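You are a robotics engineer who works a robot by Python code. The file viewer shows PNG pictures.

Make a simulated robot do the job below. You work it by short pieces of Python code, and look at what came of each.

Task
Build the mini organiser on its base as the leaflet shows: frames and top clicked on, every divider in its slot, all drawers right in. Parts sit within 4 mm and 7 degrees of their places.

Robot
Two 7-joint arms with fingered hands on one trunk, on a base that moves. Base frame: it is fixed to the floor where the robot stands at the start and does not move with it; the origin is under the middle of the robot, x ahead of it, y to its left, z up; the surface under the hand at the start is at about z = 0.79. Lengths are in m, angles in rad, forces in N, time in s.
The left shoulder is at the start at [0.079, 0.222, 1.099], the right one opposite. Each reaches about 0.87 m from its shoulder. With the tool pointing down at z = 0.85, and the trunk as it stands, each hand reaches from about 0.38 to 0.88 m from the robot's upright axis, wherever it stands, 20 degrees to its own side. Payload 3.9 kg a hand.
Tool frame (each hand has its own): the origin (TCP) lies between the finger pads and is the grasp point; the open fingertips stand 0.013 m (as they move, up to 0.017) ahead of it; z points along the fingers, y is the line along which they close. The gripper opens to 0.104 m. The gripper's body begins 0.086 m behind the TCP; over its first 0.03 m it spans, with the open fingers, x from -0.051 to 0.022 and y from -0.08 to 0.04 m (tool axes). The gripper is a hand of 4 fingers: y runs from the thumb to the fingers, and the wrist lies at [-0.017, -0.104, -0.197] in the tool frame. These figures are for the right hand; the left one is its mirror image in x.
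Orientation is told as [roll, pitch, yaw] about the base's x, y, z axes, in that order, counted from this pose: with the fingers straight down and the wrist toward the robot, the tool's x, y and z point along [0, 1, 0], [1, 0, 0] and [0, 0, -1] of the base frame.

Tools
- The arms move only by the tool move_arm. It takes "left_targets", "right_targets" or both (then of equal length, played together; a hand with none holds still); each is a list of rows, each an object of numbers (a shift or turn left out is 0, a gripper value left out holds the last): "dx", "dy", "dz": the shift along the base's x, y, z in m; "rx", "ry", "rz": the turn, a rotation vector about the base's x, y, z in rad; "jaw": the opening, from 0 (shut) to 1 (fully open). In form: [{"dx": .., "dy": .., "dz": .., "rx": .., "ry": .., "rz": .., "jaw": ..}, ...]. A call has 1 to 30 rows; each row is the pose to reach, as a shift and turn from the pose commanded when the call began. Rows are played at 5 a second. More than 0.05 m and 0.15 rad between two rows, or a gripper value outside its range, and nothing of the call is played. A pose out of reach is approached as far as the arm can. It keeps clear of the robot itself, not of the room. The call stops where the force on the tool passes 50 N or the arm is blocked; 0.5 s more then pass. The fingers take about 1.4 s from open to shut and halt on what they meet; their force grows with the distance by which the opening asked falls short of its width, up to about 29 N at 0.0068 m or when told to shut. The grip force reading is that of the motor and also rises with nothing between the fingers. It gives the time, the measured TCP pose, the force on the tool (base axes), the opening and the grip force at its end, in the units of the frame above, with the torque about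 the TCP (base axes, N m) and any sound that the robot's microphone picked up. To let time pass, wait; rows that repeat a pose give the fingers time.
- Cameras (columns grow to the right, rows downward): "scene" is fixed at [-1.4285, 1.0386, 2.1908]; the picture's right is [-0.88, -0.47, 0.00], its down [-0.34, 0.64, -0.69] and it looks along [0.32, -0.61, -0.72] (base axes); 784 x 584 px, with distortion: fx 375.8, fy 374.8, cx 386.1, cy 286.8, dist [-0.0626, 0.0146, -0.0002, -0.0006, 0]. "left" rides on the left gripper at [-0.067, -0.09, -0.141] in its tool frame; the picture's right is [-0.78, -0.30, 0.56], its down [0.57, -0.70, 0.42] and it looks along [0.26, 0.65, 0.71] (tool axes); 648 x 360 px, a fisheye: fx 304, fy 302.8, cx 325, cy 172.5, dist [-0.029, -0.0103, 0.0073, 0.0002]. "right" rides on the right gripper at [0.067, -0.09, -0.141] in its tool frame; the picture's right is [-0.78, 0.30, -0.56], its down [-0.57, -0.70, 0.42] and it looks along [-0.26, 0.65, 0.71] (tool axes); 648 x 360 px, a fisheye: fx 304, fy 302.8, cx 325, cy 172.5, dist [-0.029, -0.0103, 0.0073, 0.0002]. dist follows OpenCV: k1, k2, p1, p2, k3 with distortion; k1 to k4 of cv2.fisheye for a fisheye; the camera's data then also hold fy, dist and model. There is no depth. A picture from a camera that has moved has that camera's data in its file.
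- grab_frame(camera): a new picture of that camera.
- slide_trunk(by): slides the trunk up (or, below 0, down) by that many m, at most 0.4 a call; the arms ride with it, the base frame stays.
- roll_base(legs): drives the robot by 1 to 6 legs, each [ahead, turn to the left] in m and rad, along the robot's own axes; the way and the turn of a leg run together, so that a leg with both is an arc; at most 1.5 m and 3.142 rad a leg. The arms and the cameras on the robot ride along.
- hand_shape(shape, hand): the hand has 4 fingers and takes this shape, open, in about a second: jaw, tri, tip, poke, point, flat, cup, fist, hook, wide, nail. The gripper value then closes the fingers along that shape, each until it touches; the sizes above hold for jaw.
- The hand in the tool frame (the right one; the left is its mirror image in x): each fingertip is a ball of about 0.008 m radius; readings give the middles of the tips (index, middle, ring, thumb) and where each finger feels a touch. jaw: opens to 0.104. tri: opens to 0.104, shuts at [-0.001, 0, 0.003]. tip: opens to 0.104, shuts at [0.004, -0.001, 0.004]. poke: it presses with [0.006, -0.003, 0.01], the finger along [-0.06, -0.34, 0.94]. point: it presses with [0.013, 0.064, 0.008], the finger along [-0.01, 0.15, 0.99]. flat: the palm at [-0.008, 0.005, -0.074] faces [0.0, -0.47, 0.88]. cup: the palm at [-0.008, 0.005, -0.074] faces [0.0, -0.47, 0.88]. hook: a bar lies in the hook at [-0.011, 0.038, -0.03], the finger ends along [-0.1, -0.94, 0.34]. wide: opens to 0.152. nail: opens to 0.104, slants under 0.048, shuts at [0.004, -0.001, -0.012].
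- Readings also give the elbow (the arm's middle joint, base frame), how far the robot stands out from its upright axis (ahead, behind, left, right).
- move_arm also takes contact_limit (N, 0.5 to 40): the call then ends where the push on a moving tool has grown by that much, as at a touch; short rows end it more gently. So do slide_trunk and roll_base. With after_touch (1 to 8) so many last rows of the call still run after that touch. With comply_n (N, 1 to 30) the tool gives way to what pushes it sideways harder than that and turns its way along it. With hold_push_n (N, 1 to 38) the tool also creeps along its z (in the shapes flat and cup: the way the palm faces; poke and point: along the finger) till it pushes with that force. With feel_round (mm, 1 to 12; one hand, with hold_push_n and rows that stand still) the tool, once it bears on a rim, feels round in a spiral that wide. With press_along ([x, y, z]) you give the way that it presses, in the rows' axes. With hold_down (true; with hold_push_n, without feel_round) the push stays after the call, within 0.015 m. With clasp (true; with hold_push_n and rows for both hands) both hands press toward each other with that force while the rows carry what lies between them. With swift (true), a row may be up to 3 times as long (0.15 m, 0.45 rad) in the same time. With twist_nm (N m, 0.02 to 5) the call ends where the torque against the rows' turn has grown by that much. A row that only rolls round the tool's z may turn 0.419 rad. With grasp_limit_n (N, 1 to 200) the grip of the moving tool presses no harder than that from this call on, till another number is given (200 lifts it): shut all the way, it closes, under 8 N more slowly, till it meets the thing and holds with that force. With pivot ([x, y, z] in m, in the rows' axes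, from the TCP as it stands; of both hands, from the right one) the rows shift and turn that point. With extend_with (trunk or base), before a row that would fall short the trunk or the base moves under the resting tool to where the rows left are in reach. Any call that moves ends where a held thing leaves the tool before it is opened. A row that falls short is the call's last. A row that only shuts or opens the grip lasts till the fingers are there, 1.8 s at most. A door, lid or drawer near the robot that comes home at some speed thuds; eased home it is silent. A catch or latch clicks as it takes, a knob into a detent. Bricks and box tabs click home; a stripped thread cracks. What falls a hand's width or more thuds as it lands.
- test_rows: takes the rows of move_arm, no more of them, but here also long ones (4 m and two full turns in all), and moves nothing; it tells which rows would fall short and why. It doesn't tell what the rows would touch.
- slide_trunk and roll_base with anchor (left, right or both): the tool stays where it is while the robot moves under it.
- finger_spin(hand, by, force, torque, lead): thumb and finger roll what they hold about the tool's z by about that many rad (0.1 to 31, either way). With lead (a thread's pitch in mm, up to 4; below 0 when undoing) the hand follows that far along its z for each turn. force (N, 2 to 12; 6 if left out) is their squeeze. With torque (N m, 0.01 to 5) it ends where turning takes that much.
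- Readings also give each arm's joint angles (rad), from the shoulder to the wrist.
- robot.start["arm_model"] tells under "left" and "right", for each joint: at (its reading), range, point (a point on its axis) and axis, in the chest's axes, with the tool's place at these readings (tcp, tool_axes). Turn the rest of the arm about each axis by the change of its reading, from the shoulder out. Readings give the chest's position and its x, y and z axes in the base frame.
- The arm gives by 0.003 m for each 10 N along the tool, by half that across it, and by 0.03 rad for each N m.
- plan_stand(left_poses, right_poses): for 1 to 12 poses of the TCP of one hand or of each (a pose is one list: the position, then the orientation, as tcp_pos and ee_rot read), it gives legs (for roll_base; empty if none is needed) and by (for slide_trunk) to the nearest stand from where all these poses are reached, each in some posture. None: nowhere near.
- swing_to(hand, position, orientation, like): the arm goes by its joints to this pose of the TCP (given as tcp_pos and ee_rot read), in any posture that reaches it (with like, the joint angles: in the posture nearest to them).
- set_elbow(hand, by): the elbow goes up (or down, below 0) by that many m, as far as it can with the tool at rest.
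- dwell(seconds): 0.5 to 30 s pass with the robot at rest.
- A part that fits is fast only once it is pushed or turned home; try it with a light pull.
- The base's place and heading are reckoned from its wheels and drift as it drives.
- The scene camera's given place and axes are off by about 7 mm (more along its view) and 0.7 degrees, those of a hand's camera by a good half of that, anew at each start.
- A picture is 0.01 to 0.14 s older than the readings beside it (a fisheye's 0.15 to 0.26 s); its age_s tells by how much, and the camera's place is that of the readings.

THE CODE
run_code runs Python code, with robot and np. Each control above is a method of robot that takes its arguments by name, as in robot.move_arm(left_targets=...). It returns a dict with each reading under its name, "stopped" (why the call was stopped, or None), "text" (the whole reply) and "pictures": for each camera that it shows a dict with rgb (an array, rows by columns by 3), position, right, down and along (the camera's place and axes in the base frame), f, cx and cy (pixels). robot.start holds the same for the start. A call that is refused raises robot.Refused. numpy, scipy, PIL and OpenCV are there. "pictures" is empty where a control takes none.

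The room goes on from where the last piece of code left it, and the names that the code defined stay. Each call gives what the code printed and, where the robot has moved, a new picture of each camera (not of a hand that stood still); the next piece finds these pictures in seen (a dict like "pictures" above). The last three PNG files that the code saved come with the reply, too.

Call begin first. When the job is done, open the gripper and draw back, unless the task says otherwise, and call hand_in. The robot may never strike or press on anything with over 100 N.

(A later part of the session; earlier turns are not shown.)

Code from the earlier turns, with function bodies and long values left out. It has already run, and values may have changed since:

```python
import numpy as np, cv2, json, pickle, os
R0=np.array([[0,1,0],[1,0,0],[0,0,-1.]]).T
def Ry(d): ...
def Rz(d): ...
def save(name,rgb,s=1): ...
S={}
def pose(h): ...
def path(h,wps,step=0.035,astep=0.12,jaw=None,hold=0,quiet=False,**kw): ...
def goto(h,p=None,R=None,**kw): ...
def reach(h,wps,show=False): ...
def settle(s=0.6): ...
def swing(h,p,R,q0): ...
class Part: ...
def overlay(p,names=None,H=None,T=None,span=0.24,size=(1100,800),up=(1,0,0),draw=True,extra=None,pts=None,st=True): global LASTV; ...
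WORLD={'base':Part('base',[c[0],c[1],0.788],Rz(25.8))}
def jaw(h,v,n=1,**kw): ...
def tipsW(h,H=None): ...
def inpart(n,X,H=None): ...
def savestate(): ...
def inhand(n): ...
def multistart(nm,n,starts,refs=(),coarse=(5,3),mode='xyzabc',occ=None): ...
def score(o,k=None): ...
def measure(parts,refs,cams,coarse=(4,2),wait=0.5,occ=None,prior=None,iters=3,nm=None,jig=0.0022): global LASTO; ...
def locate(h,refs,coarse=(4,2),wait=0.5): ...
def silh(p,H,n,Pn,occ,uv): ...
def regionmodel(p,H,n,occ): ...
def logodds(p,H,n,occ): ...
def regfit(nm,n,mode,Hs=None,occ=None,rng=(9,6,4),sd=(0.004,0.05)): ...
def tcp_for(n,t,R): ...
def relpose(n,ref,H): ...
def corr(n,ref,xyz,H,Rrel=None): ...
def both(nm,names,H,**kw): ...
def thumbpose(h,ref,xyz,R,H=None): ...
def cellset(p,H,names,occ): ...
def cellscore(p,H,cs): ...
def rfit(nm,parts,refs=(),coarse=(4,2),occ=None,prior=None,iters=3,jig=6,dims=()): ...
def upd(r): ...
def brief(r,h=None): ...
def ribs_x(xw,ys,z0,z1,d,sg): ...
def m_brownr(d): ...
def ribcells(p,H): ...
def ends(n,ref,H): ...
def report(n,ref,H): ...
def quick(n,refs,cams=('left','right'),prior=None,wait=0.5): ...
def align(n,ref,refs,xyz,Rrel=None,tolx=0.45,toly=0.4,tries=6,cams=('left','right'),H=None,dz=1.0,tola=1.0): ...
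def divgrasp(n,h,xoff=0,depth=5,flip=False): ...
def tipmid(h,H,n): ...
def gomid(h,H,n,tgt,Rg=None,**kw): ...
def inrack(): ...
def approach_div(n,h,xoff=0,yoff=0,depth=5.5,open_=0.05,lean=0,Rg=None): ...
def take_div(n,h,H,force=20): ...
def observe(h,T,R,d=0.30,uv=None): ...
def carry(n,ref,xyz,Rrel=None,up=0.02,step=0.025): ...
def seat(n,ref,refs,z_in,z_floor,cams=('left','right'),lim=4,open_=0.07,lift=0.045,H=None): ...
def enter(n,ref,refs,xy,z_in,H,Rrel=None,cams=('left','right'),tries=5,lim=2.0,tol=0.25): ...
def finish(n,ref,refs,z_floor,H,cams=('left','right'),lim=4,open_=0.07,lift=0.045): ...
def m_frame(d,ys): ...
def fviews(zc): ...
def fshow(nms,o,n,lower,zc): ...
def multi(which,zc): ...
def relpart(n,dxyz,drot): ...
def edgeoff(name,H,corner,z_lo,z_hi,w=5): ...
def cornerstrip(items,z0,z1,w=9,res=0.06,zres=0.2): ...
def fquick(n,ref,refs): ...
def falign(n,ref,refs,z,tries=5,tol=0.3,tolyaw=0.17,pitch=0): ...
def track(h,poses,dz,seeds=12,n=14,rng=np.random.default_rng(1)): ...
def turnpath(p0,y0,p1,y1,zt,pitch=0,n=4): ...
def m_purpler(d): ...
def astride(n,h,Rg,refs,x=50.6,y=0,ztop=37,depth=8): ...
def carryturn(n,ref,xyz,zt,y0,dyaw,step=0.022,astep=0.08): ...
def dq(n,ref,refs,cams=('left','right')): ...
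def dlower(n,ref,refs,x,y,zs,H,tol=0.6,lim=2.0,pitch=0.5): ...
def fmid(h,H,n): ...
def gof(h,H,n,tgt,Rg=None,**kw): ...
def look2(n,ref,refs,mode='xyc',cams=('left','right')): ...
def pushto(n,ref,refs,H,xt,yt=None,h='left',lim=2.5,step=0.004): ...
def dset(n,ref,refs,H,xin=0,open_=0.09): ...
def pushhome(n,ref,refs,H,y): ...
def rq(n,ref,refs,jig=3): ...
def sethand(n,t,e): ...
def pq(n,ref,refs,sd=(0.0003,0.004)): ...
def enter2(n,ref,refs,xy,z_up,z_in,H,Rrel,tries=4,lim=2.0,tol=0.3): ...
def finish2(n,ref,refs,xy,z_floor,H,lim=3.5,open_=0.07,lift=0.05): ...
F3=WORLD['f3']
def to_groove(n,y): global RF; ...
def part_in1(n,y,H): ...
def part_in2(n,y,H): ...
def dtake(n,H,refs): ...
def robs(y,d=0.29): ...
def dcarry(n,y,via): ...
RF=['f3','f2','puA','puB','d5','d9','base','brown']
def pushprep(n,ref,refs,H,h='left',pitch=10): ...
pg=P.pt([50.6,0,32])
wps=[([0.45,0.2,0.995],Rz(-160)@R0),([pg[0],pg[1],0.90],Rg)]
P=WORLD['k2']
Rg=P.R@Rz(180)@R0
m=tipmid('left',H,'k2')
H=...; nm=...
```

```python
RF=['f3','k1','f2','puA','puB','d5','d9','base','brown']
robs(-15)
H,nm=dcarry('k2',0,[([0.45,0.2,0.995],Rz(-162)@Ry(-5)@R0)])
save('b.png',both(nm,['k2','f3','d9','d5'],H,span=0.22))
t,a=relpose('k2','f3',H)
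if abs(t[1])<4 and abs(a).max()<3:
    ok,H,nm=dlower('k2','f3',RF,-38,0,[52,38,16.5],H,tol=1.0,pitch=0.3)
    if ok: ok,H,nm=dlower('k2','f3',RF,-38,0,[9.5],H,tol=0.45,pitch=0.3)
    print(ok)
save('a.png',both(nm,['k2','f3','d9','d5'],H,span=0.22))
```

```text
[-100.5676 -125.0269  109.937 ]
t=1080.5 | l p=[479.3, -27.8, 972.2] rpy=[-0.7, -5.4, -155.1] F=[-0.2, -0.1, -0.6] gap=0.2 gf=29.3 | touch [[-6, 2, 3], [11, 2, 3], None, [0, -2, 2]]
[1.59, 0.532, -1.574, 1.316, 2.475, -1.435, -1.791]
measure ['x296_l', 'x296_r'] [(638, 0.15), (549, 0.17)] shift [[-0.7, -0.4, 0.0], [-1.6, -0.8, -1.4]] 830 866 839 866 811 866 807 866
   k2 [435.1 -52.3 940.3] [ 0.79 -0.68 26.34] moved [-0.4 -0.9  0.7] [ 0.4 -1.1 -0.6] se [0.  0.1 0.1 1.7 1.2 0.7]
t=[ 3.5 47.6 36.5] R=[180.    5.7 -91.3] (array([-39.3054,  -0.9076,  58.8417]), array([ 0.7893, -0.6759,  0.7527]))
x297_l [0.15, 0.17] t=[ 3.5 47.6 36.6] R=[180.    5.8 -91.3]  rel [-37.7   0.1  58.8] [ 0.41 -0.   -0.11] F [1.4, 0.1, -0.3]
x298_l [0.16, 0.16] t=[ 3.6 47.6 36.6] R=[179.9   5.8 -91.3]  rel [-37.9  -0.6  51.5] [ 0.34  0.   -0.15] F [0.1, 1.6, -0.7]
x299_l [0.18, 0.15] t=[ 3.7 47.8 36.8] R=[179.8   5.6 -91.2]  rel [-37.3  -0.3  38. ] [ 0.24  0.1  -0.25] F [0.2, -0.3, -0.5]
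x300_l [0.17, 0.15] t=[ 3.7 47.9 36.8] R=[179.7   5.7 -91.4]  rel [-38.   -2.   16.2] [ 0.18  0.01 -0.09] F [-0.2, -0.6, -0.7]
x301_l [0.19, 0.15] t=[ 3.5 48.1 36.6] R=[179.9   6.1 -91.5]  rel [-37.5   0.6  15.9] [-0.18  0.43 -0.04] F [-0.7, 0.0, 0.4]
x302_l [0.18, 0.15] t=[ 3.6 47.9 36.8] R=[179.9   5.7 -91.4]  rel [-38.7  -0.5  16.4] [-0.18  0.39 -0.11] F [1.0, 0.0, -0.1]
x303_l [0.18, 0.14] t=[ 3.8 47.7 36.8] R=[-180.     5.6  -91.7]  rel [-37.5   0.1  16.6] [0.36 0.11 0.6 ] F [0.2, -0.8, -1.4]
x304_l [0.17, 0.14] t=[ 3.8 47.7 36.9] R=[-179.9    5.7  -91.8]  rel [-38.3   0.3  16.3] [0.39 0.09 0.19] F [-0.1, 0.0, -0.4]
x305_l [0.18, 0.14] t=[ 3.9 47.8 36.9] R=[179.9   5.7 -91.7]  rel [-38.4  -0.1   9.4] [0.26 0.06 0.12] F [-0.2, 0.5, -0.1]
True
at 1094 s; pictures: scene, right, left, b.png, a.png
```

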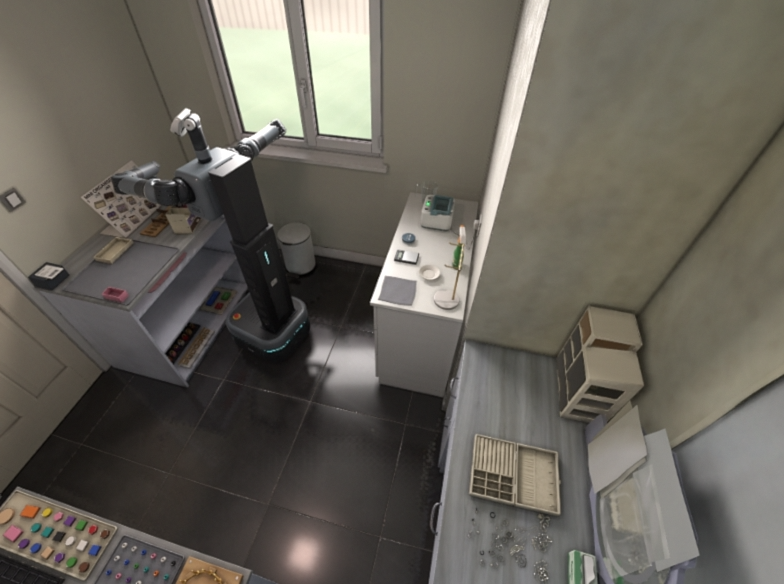

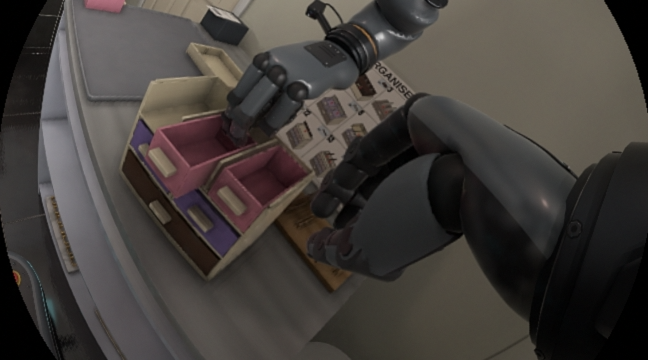

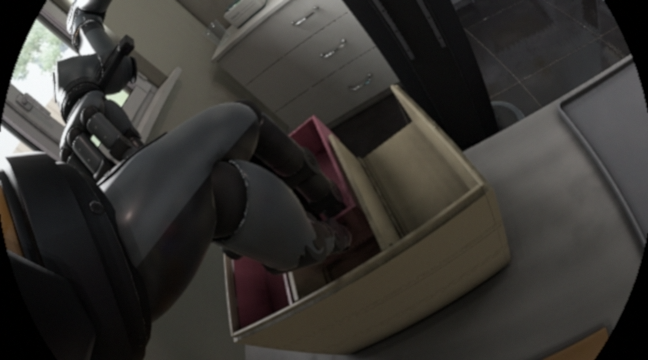

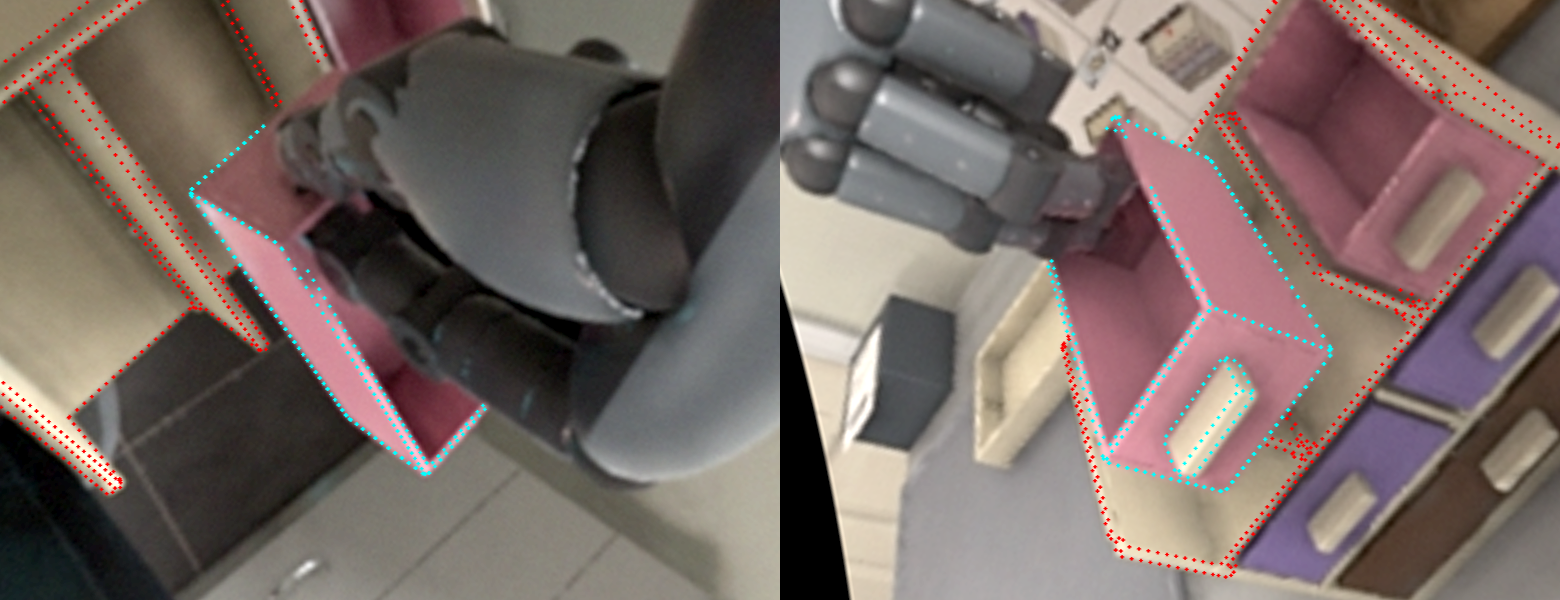

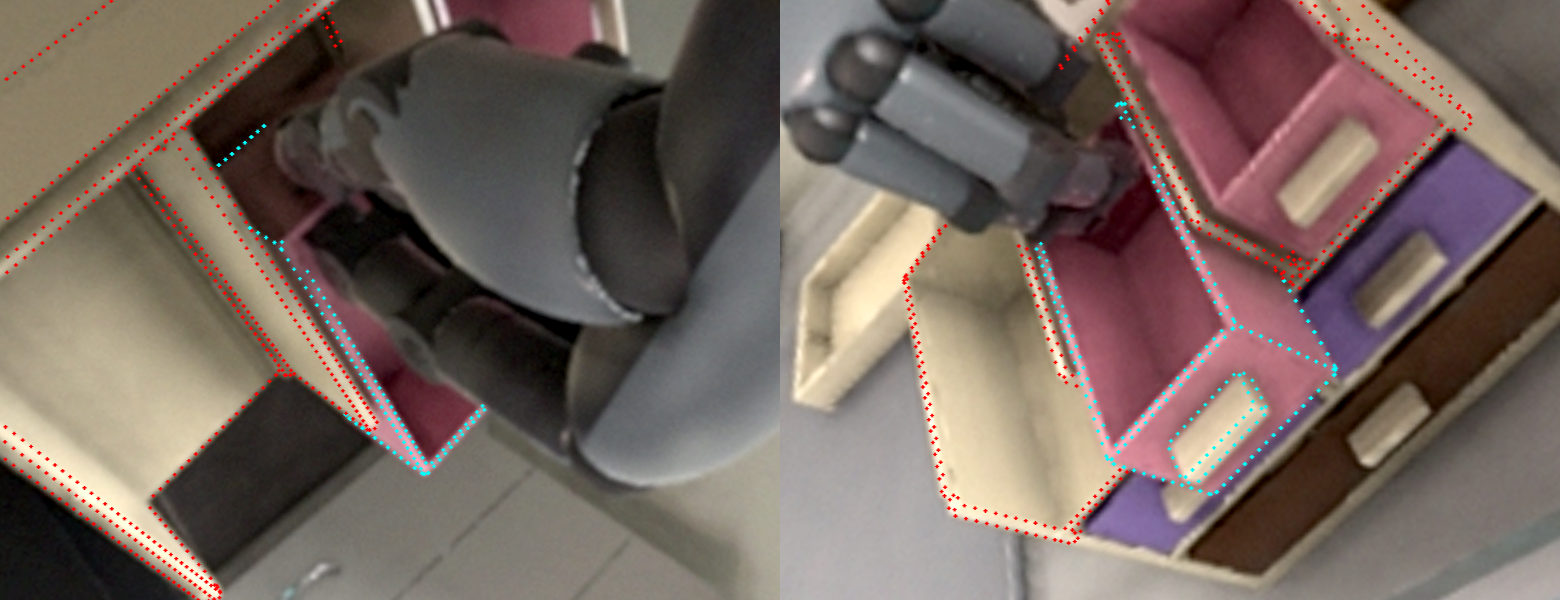

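```python
H,nm=dset('k2','f3',RF,H,xin=1)
H,nm,t=pushprep('k2','f3',RF,H); m=fmid('left',H,'k2')
save('b.png',both(nm,['k2','f3','d9'],H,span=0.2))
if abs(m[1])<2.5 and abs(m[2]-24.3)<1.6 and m[0]<-72:
    ok,H,nm=pushhome('k2','f3',RF,H,0)
    save('a.png',both(nm,['k2','f3','d9','d5'],H,span=0.2))
```

```text
t=1095.0 | l p=[483.3, -25.2, 921.4] rpy=[-0.2, -6.1, -156.1] F=[0.2, 0.4, 1.5] gap=0.2 gf=29.1 | touch [[-7, 1, 3], [11, 1, 3], None, [0, -2, 4]]
x306_l [0.18, 0.15] t=[ 4.1 47.7 36.8] R=[179.8   5.8 -91.7]  rel [-37.2  -0.1   7.3] [ 0.05 -0.1   0.08] F [-0.4, -0.9, 0.8]
t=1096.9 | l p=[482.9, -24.2, 920.9] rpy=[-0.2, -6.1, -156.2] F=[-0.05, 0.02, 1.06] gap=10.1 gf=0.0
t=1098.7 | l p=[482.9, -24.7, 954.5] rpy=[-0.1, -6.1, -156.2] F=[0.2, -0.3, 0.0] gap=10.2 gf=0.1
measure ['x307_l', 'x307_r'] [(589, 0.19), (436, 0.15)] shift [[-1.2, -0.6, -0.8], [-1.4, -0.8, -1.6]] 791 793 793 793 738 793
   k2 [436.6 -50.8 888.7] [ 0.    0.   25.76] moved [-0.1 -0.2  0.1] [0.  0.  0.2] se [0.1 0.1 0.1 0.  0.  1.5]
(array([-37.3582,  -0.2393,   7.2291]), array([0.    , 0.    , 0.1677]))
measure ['x308_l', 'x308_r'] [(279, 0.19), (345, 0.17)] shift [[-0.8, -0.2, -0.4], [-1.2, -0.3, -1.8]] 516 580 579 579
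   k2 [436.4 -50.8 888.7] [ 0.    0.   25.74] moved [-0.2 -0.   0. ] [ 0.  0. -0.] se [0.1 0.1 0.  0.  0.  1.4]
   in f3 [-37.5  -0.2   7.2] [0.   0.   0.15] fingers [-79.4  -1.   61.7]
t=1105.2 | l p=[394.4, -68.8, 923.5] rpy=[-0.1, 10.1, -154.8] F=[-0.6, 0.6, 0.0] gap=43.5 gf=0.1
measure ['x309_l', 'x309_r'] [(393, 0.19), (291, 0.18)] shift [[-1.3, -1.2, -0.2], [-1.2, 0.0, -1.9]] 509 546 509 514
   k2 [436.6 -50.6 888.7] [ 0.    0.   25.67] moved [0.2 0.3 0. ] [ 0.   0.  -0.1] se [0.1 0.1 0.  0.  0.  1.2]
   in f3 [-37.3  -0.    7.2] [0.   0.   0.08] fingers [-76.6  -0.   25.8]
measure ['x310_l', 'x310_r'] [(426, 0.17), (290, 0.18)] shift [[-2.3, -0.6, -0.9], [-1.1, -0.1, -1.9]] 436 531 478 514
   k2 [436.5 -50.8 888.7] [ 0.    0.   25.51] moved [-0.  -0.2  0. ] [ 0.   0.  -0.2] se [0.1 0.1 0.  0.  0.  1.1]
   in f3 [-37.4  -0.2   7.2] [ 0.    0.   -0.08] fingers [-75.4  -0.2  23.9]
t=1109.2 | l p=[425.7, -54.9, 923.3] rpy=[0.1, 10.0, -154.7] F=[-0.1, 0.1, -0.1] gap=43.5 gf=0.1
measure ['x311_l', 'x311_r'] [(431, 0.17), (322, 0.19)] shift [[0.0, 0.4, -1.1], [-1.4, -0.8, -1.5]] 627 632 617 632
   k2 [465.7 -36.9 888.7] [ 0.    0.   24.99] moved [1.7 0.7 0. ] [ 0.   0.  -0.5] se [0.4 0.2 0.  0.  0.  1.3]
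   in f3 [-5.1 -0.3  7.2] [ 0.   0.  -0.6] fingers [-71.8  -0.7  24.2]
t=1110.7 | l p=[428.3, -52.9, 921.5] rpy=[0.0, 10.1, -154.8] F=[0.4, 0.2, -0.2] gap=43.5 gf=0.0
measure ['x312_l', 'x312_r'] [(422, 0.16), (304, 0.19)] shift [[0.2, 0.1, -0.7], [-1.4, -0.8, -1.5]] 645 652 602 648
   k2 [468.5 -35.4 888.7] [ 0.   0.  24.8] moved [-0.1  0.1  0. ] [ 0.   0.  -0.2] se [0.2 0.1 0.  0.  0.  1.3]
   in f3 [-1.9 -0.2  7.2] [ 0.    0.   -0.79] fingers [-71.7  -0.9  23.9]
t=1114.7 | l p=[423.3, -56.7, 981.7] rpy=[0.0, 10.0, -154.8] F=[0.2, -0.7, 0.4] gap=43.5 gf=0.0
measure ['x313_l', 'x313_r'] [(246, 0.22), (410, 0.16)] shift [[-0.3, 0.6, -0.5], [-1.3, -0.9, -1.5]] 655 686 588 676 637 663
   k2 [468.2 -35.9 887.7] [ 0.    0.   24.69] moved [-0.3 -0.5 -1. ] [ 0.   0.  -0.1] se [0.1 0.1 0.1 0.  0.  1.5]
(array([-2.3962, -0.5011,  6.1908]), array([ 0.    ,  0.    , -0.8969]))
at 1115 s; pictures: scene, left, b.png, a.png
```

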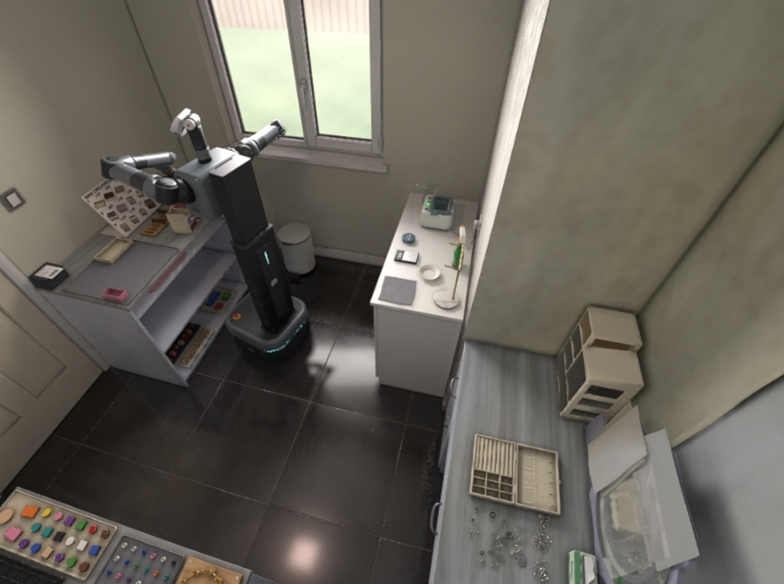

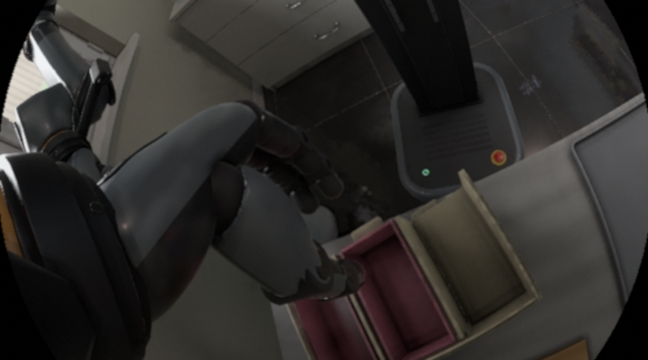

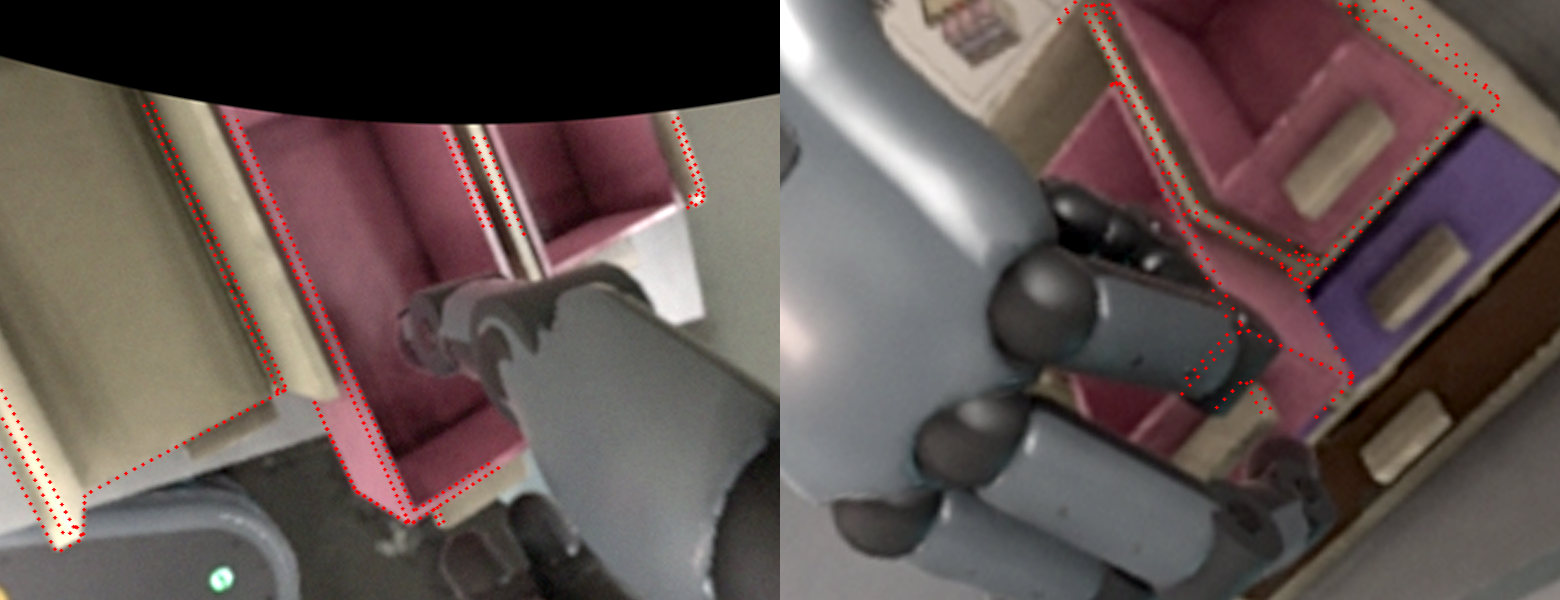

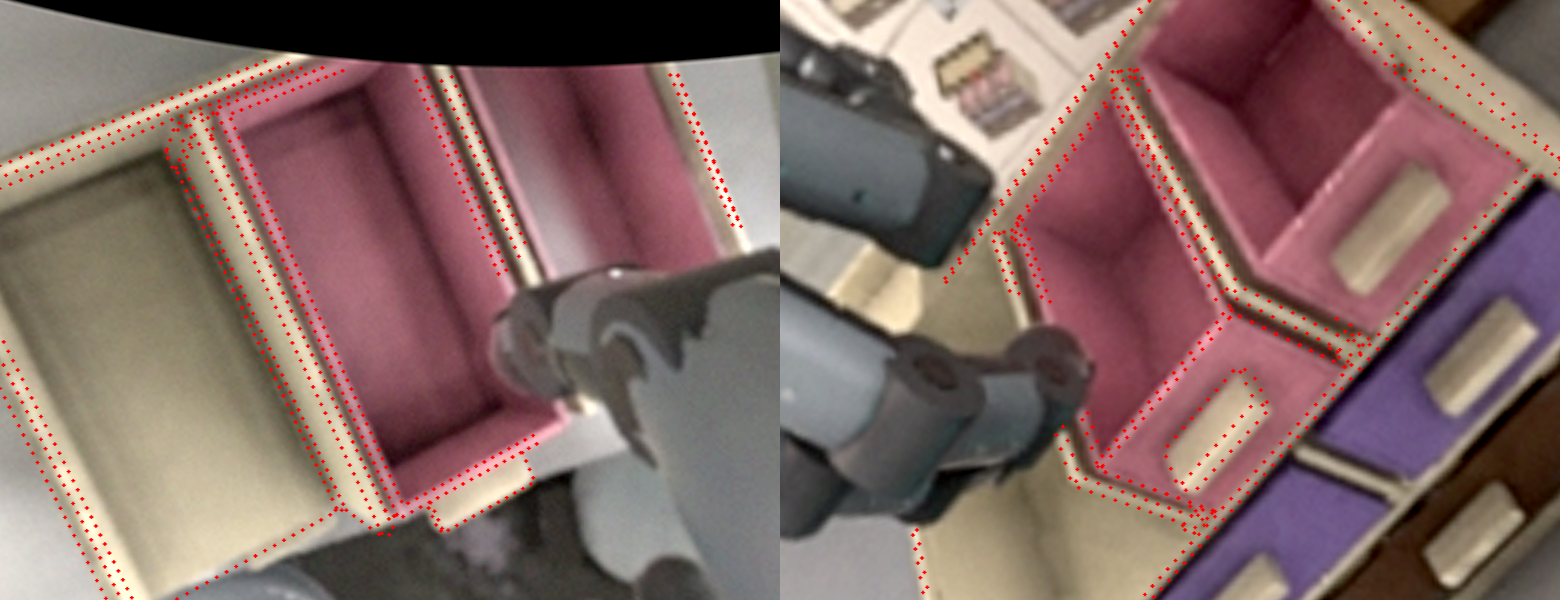

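```python
WORLD['k2']=Part('pink',F3.pt([-2.2,-0.3,7.2]),F3.R@Rz(-0.6)); savestate()
P=WORLD['k3']; Rg=P.R@Rz(180)@R0; pg=P.pt([50.6,0,32]); print(pg)
pe=F3.pt([12,58,39]); pm=np.array([0.46,0.33,0.93])
back=[(pg,Rg),(pg+[0,0,0.07],Rg),([0.38,0.47,0.92],Rz(-20)@R0),(pm,Rz(-70)@R0),([0.46,0.2,0.99],Rz(-130)@Ry(-4)@R0),([pe[0],pe[1],0.995],Rz(-158)@Ry(-8)@R0),(pe,Rz(-158)@Ry(-8)@R0)]
for dz in (0.18,0.24):
    print(dz,[(float(a[0]),np.round(a[1],1).tolist(),np.round(a[2],1).tolist()) for a in track('left',back,dz,seeds=16)[:5]])
go=[([0.46,0.2,0.99],Rz(-130)@R0),(pm,Rz(-70)@R0),([0.38,0.47,0.92],Rz(-20)@R0),(pg+[0,0,0.07],Rg)]
print(reach('left',go+[(pg,Rg)],show=True))
```

```text
[0.2844 0.5591 0.8263]
0.18 [(0.372, [-0.2, -0.0, 0.9, 2.0, 0.6, -1.3, -0.7], [1.2, 0.6, -1.4, 1.4, 2.2, -1.5, -1.8]), (0.367, [-0.7, 0.4, 0.5, 2.0, 0.8, -0.9, -0.3], [1.2, 0.6, -1.4, 1.4, 2.2, -1.5, -1.8]), (0.339, [0.6, 1.9, -1.8, 2.0, 2.4, 0.3, -0.5], [1.3, 0.6, -1.4, 1.4, 2.2, -1.5, -1.8]), (-0.099, [1.0, 0.1, 2.1, 1.8, -0.3, -1.6, -1.7], [1.9, -0.4, 2.6, 1.0, -1.7, -1.8, -2.9]), (-0.106, [1.1, 0.3, 2.6, 1.9, 2.8, 1.5, 0.9], [2.0, -0.4, 2.6, 1.5, 1.4, 1.8, -0.1])]
0.24 [(0.453, [0.6, 1.7, -1.9, 1.8, 2.3, 0.4, -0.4], [1.2, 0.5, -1.4, 1.3, 2.1, -1.5, -1.9]), (0.417, [-0.7, 0.6, 0.3, 1.8, 0.8, -0.7, -0.2], [1.1, 0.5, -1.4, 1.3, 2.1, -1.5, -1.9]), (0.416, [-0.3, 0.0, 0.8, 1.8, 0.6, -1.1, -0.7], [1.1, 0.5, -1.4, 1.3, 2.1, -1.5, -1.9]), (0.386, [-0.5, 0.3, 0.8, 1.5, -2.1, 0.9, 2.2], [1.1, 0.5, -1.6, 0.9, -1.0, 1.5, 0.9]), (-0.093, [0.7, 0.0, 2.0, 1.7, -0.0, -1.5, -1.6], [1.7, -0.4, 2.6, 0.9, -1.7, -1.7, -2.8])]
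every row is in reach
left 
True
at 1115 s; pictures: scene
```

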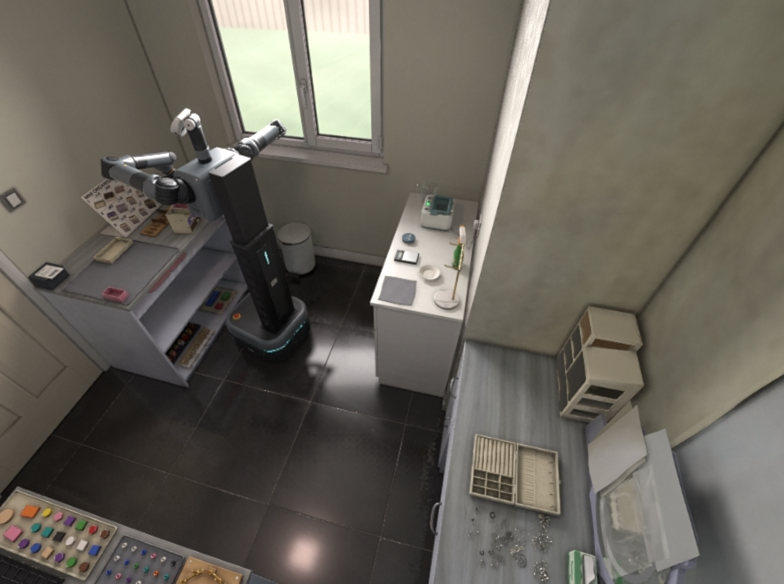

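```python
path('left',go,hold=1,jaw=0.11); print(S['left_joint angles'],S['left_elbow']); settle(0.6)
print(reach('left',back,show=True))
H,nm=measure({'k3':'xyc'},['top'],('left',),jig=0,prior={'k3':[0.002]*3+[0.02]*3})
save('a.png',overlay(nm[0],['k3'],H=H,span=0.2,size=(900,700)))
```

```text
t=1121.9 | l p=[284.2, 559.3, 895.7] rpy=[0.1, 0.2, 13.1] F=[0.62, 0.37, 0.02] gap=10.7 gf=0.1
[1.607, 2.552, -2.562, 2.166, 0.803, -0.209, 0.592] [-0.0753, 0.4538, 1.31]
left hand would fall short: row 1, 2 (row 1: joint 3 at its end (1 is at the shoulder); short by 0.067 m and 0.0 rad; another posture of the arm reaches the last pose; with extend_with the robot looks for a place from which the rows are in reach)
left 
False
measure ['x314_l'] [(194, 0.11)] shift [[0.2, -0.3, 0.3]] 129 129 129 129
   k3 [334.4 568.8 794.3] [   0.      0.   -166.85] moved [ 0.7 -1.5  0. ] [0.  0.  0.3] se [0.6 0.5 0.  0.  0.  1.7]
at 1123 s; pictures: scene, left, a.png
```

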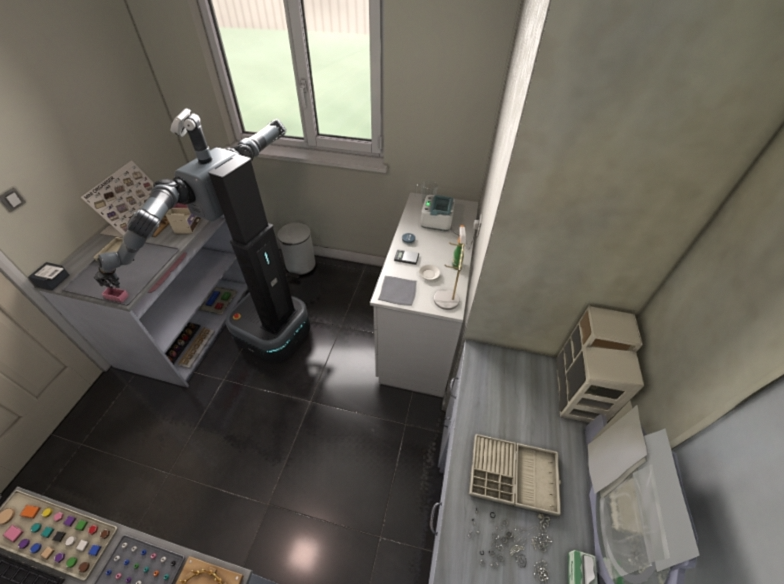

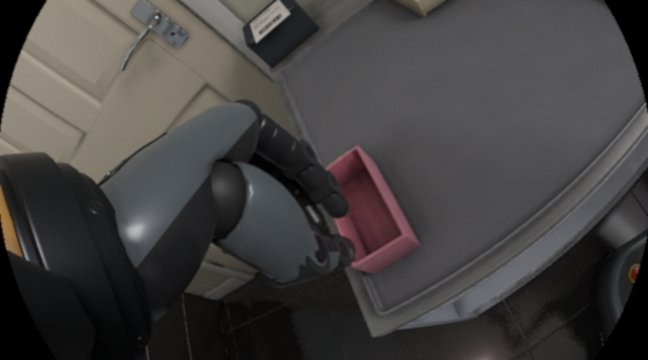

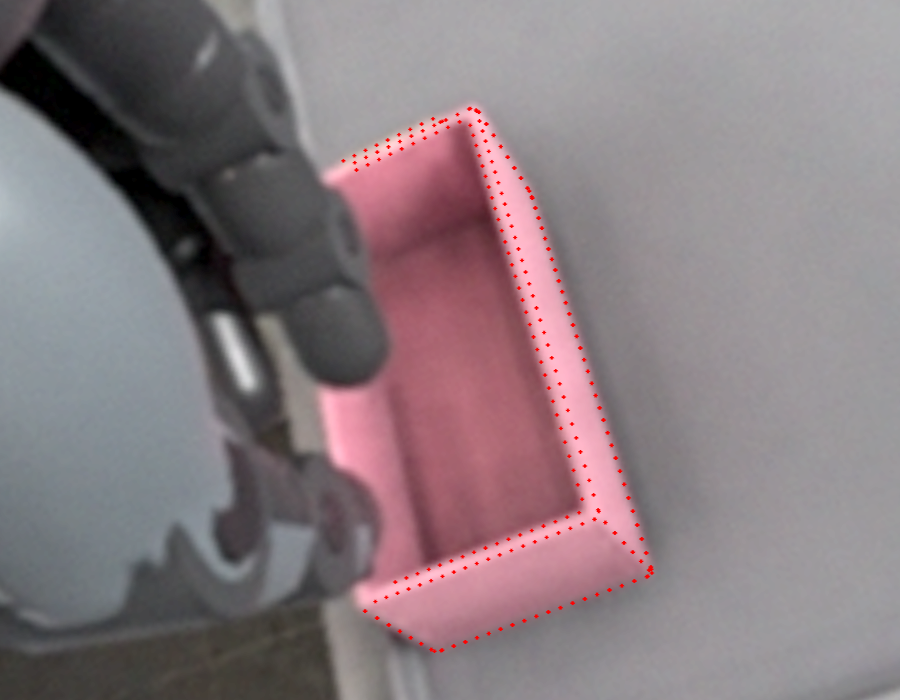

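```python
ph=np.array([0.36,0.52,0.97]); assert reach('left',[(pg+[0.02,0,0.12],Rg),(ph,Rg)]); path('left',[(pg+[0.02,0,0.12],Rg),(ph,Rg)],quiet=True)
swing('left',ph,Rg,[-0.5,0.5,0.3,2.0,0.7,-1.0,-0.2])
print(reach('left',[(pg+[0,0,0.07],Rg)]+back,show=True))
```

```text
plan [-0.51  0.59  0.61  2.28  0.8  -1.34  0.09] 0.0 0.23 [-0.0507  0.3901  1.0432]
t=1129.0 | l p=[360.4, 519.1, 968.7] rpy=[-0.2, -0.1, 12.7] F=[-0.1, -0.4, -0.6] gap=10.7 gf=0.0
[-0.515, 0.593, 0.604, 2.281, 0.805, -1.333, 0.096]
every row is in reach
left 
True
at 1129 s; pictures: scene, left
```

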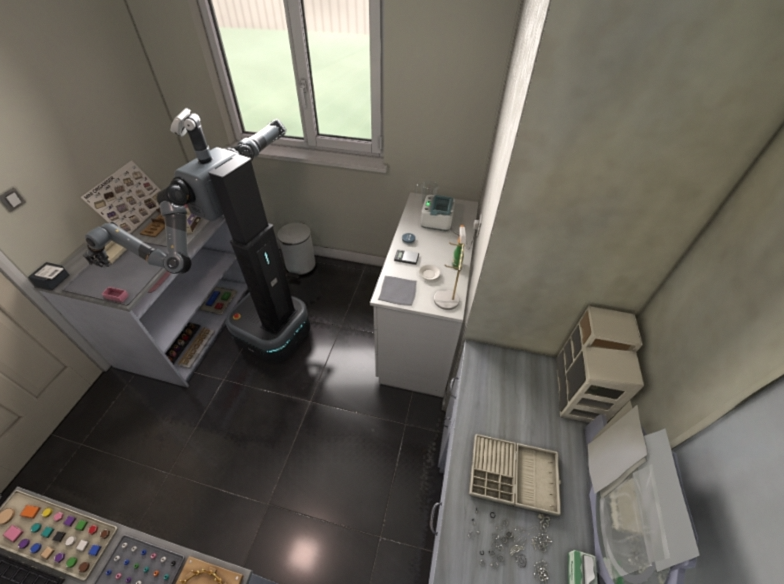

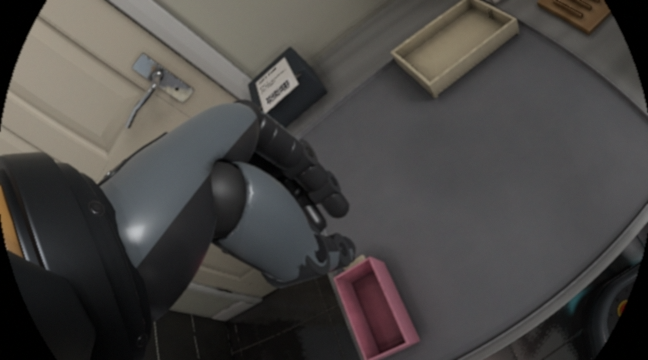

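```python
P=WORLD['k3']; Rg=P.R@Rz(180)@R0; pg=P.pt([50.6,0,32])
goto('left',pg+[0,0,0.06],Rg,quiet=True)
H,nm=astride('k3','left',Rg,['k3','top'],y=0.7,depth=8)
save('b.png',overlay(nm,['k3'],H=H,span=0.2,size=(900,700)))
m=tipmid('left',H,'k3'); print(S['left_joint angles'])
if m[2]<31 and abs(m[0]-50.6)<2.5:
    H,nm=dtake('k3',H,['top']); nm=nm[0]
save('a.png',overlay(nm,['k3'],H=H,span=0.2,size=(900,700)))
```

```text
locate x315_l 175 rms 0.12 shift [ 0.7 -0.4  0.1] [0.   0.07 0.05] 119 119
locate x316_l 163 rms 0.10 shift [ 1.7 -0.4 -1.1] [-0.02  0.05  0.04] 114 114
  mid [51.0864  0.5788 49.0736] gap 0.0107
t=1135.6 | l p=[283.3, 555.9, 825.5] rpy=[0.1, -0.4, 13.2] F=[0.3, 0.5, -0.4] gap=10.7 gf=0.0
locate x317_l 154 rms 0.13 shift [ 1.8 -0.3  0.8] [-0.04  0.03  0.06] 99 99
  mid [51.4652  0.8386 29.0494] [   0.086    -0.359  -179.9056]
[-0.663, 0.382, 0.55, 2.049, 0.812, -0.99, -0.255]
t=1137.4 | l p=[283.1, 555.8, 825.8] rpy=[0.1, -0.4, 13.2] F=[0.33, -0.12, 0.3] gap=0.0 gf=29.3 | touch [[-7, 3, 3], [11, 2, 3], None, [0, -1, 2]]
t=[ 1.4 50.9 32.4] R=[-179.9    0.4  -89.9]
t=1139.0 | l p=[284.4, 556.2, 846.7] rpy=[0.1, -0.3, 13.1] F=[0.2, -0.7, -1.0] gap=0.0 gf=29.3 | touch [[-8, 2, 3], [12, 2, 4], None, [1, -2, 3]]
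multistart [(295, [0, 0, 0]), (294, [-4, 0, 0]), (293, [-8, 0, -4]), (290, [-4, 0, -3]), (140, [-12, 0, -5])]
measure ['x318_l'] [(151, 0.1)] shift [[0.0, 0.0, 0.0]] 87 87 99 99 98 98 96
   k3 [330.3 572.4 806.9] [  -0.47   -7.45 -164.7 ] moved [ 3.6  9.3 13.8] [-3.2  1.7  1.2] se [0.2 0.7 0.8 7.3 1.9 1.3]
t=[ 4.7 48.4 41.3] R=[179.6   7.8 -92.1] [[46.3, 10.4, 31.8], [47.1, -8.0, 32.7], [59.2, 2.5, 31.3]]
x319_l [0.11] t=[ 4.9 48.3 41.4] R=[179.7   7.6 -92.8]
at 1142 s; pictures: scene, left, b.png, a.png
```

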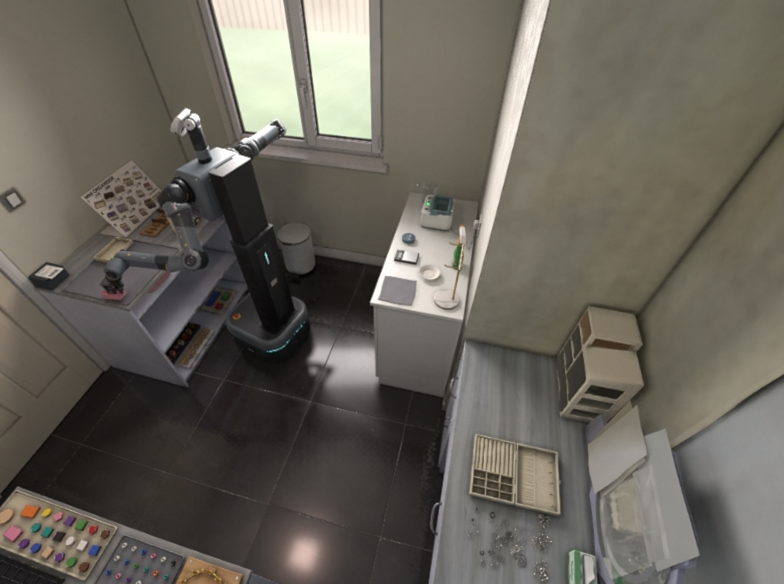

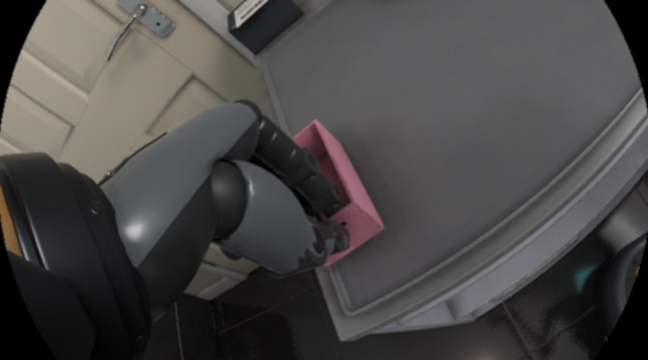

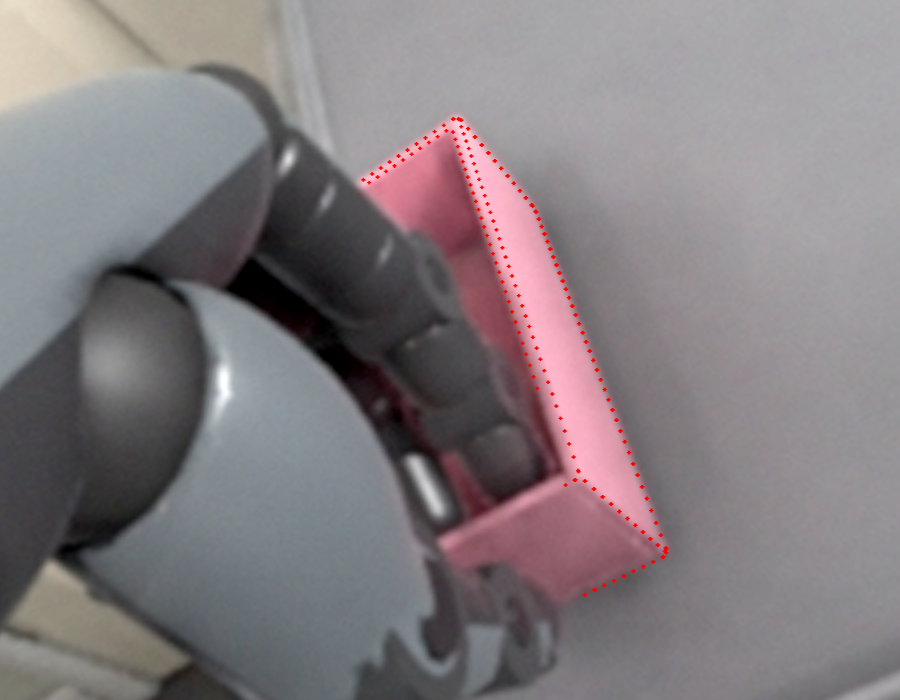

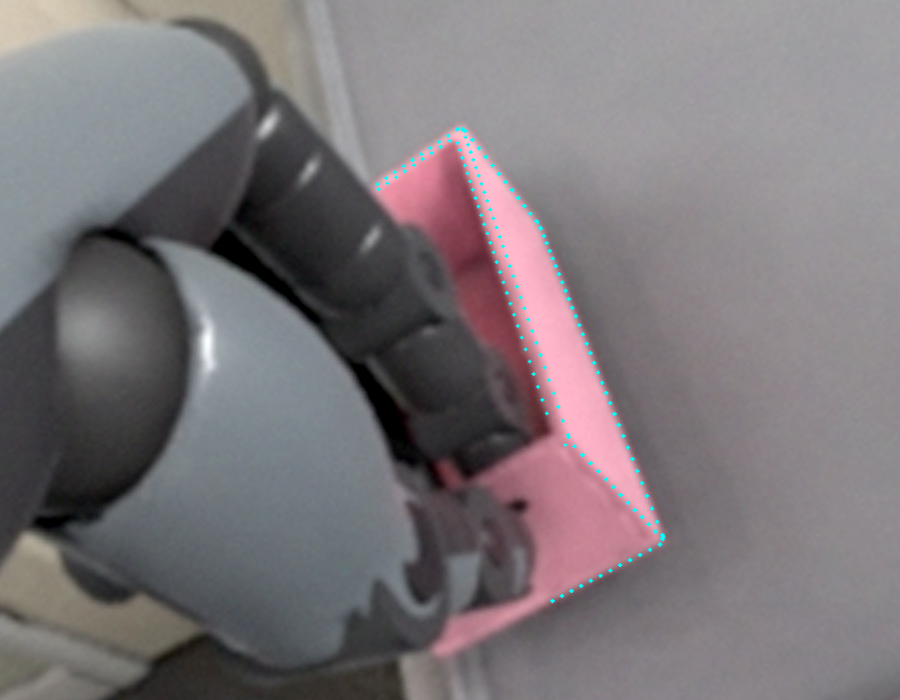

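```python
RF=['f3','k1','k2','f2','puA','puB','d5','d9','base','brown']
WORLD['k3'].t=np.array([4.0,46.5,39.2])*1e-3
robs(35,0.30)
H,nm=dcarry('k3',57.9,[([0.38,0.47,0.91],Rz(-20)@Ry(-4)@R0),([0.46,0.33,0.94],Rz(-70)@Ry(-5)@R0),([0.46,0.22,0.995],Rz(-130)@Ry(-6)@R0)])
save('b.png',both(nm,['k3','f3','d9','d5'],H,span=0.22))
```

```text
[-108.0138  -78.1949  115.8122]
t=1153.5 | l p=[457.1, 24.3, 971.9] rpy=[-0.1, -7.6, -157.0] F=[0.7, 0.8, -0.3] gap=0.0 gf=28.7 | touch [[-7, 1, 2], [11, 1, 3], None, [-1, 0, 3]]
[1.03, 0.586, -0.909, 1.555, 1.953, -1.798, -1.562]
measure ['x320_l', 'x320_r'] [(555, 0.13), (552, 0.16)] shift [[-2.2, -0.8, -0.8], [-1.3, -0.7, -0.7]] 681 701 681 682 681 701 681 701
   k3 [412.1   1.  939.1] [ 1.07 -2.65 25.42] moved [-1.  -1.9 -0.4] [ 2.5 -1.2  0.4] se [0.  0.1 0.1 1.8 1.1 0.7]
t=[ 3.  44.6 38.8] R=[-179.2   10.1  -92.3] (array([-37.0771,  57.0528,  57.6321]), array([ 1.0701, -2.6528, -0.1694]))
at 1155 s; pictures: scene, right, left, b.png
```

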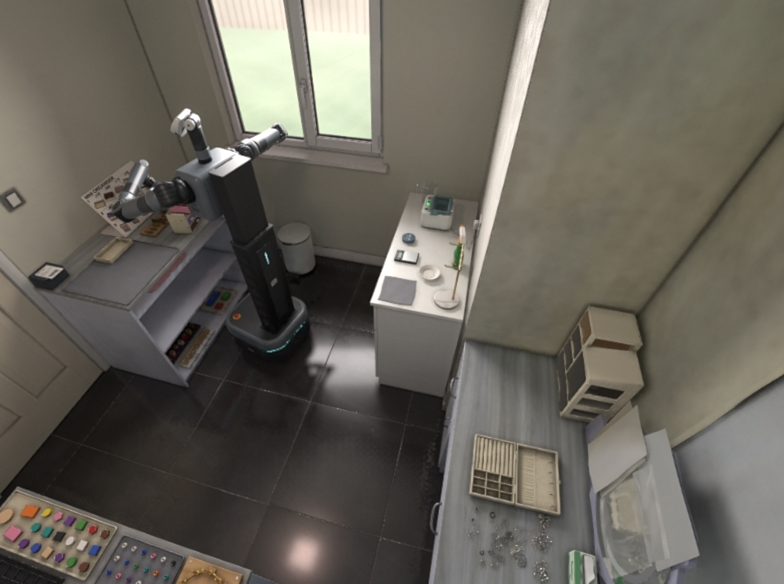

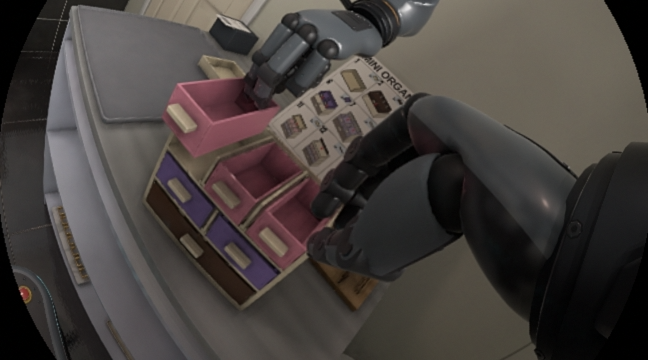

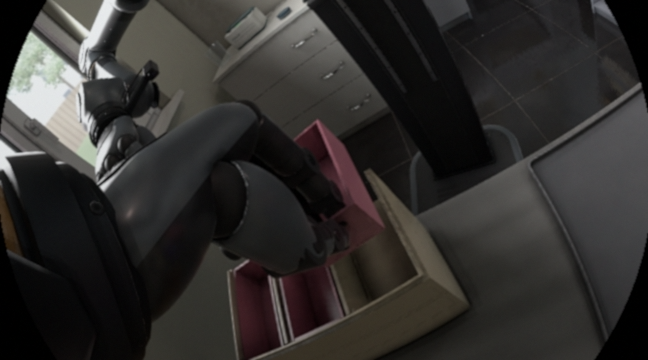

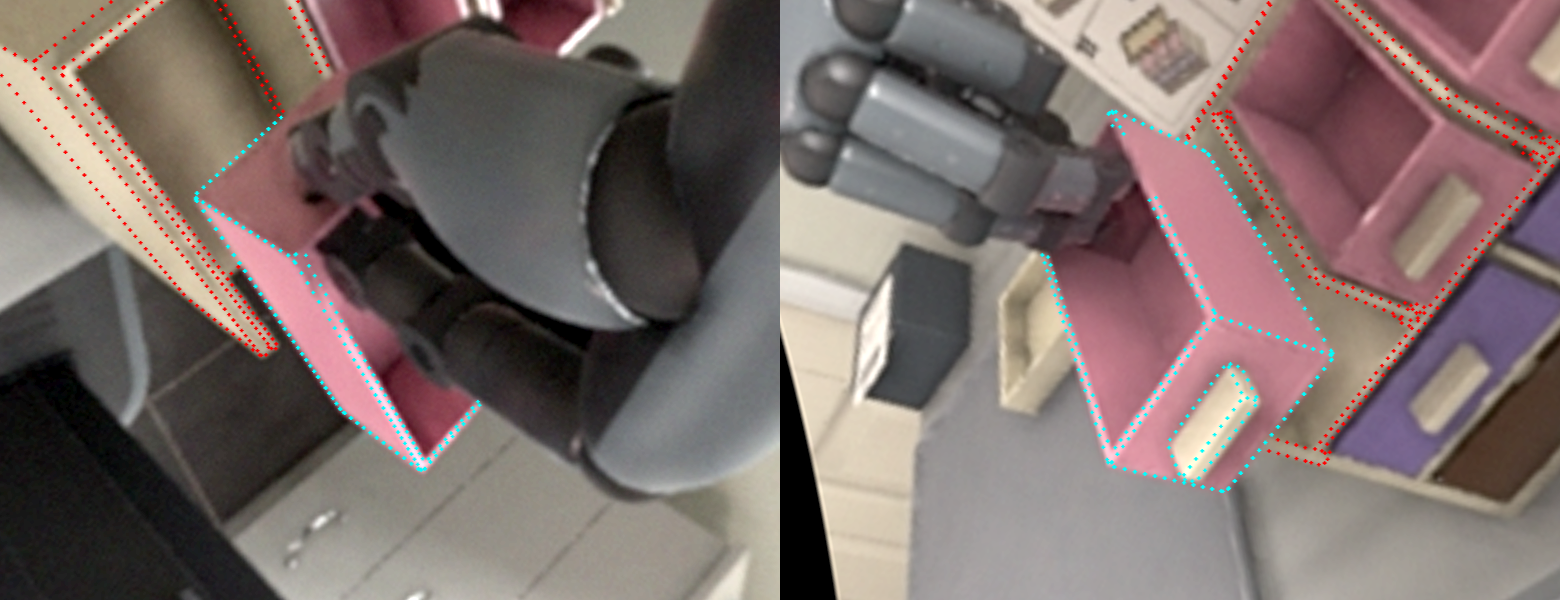

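```python
ok,H,nm=dlower('k3','f3',RF,-39,57.9,[53,38,16.5],H,tol=0.8,pitch=0.2)
if ok: ok,H,nm=dlower('k3','f3',RF,-39,59.4,[9.5],H,tol=0.5,pitch=0.2)
print(ok)
save('a.png',both(nm,['k3','f3','d9','d5'],H,span=0.22))
```

```text
x321_l [0.13, 0.17] t=[ 3.  44.6 38.7] R=[-179.2   10.2  -92.3]  rel [-38.9  57.8  58.5] [-0.05 -0.36 -0.17] F [0.8, -0.5, -0.5]
x322_l [0.13, 0.17] t=[ 3.  44.7 38.8] R=[-179.2   10.2  -92.3]  rel [-39.   58.6  53.1] [-0.03 -0.28 -0.18] F [0.3, -0.2, -0.5]
x323_l [0.15, 0.17] t=[ 3.6 44.4 38.5] R=[-179.7    9.9  -92.8]  rel [-39.   57.7  38.1] [-0.37  0.04  0.3 ] F [0.6, 0.6, -0.6]
x324_l [0.15, 0.16] t=[ 3.6 44.4 38.5] R=[-179.8    9.9  -92.9]  rel [-39.2  58.7  16.4] [-0.47 -0.06  0.47] F [0.1, -0.4, -0.9]
x325_l [0.15, 0.14] t=[ 3.8 45.4 39.3] R=[-179.8   10.1  -92.7]  rel [-38.7  59.5  16.4] [-0.01  0.27 -0.34] F [0.2, 0.2, -0.4]
x326_l [0.14, 0.16] t=[ 3.6 45.1 39.2] R=[-179.8    9.9  -92.6]  rel [-39.9  59.4   9.2] [ 0.01  0.39 -0.32] F [0.0, -0.4, -0.6]
True
at 1163 s; pictures: scene, left, a.png
```

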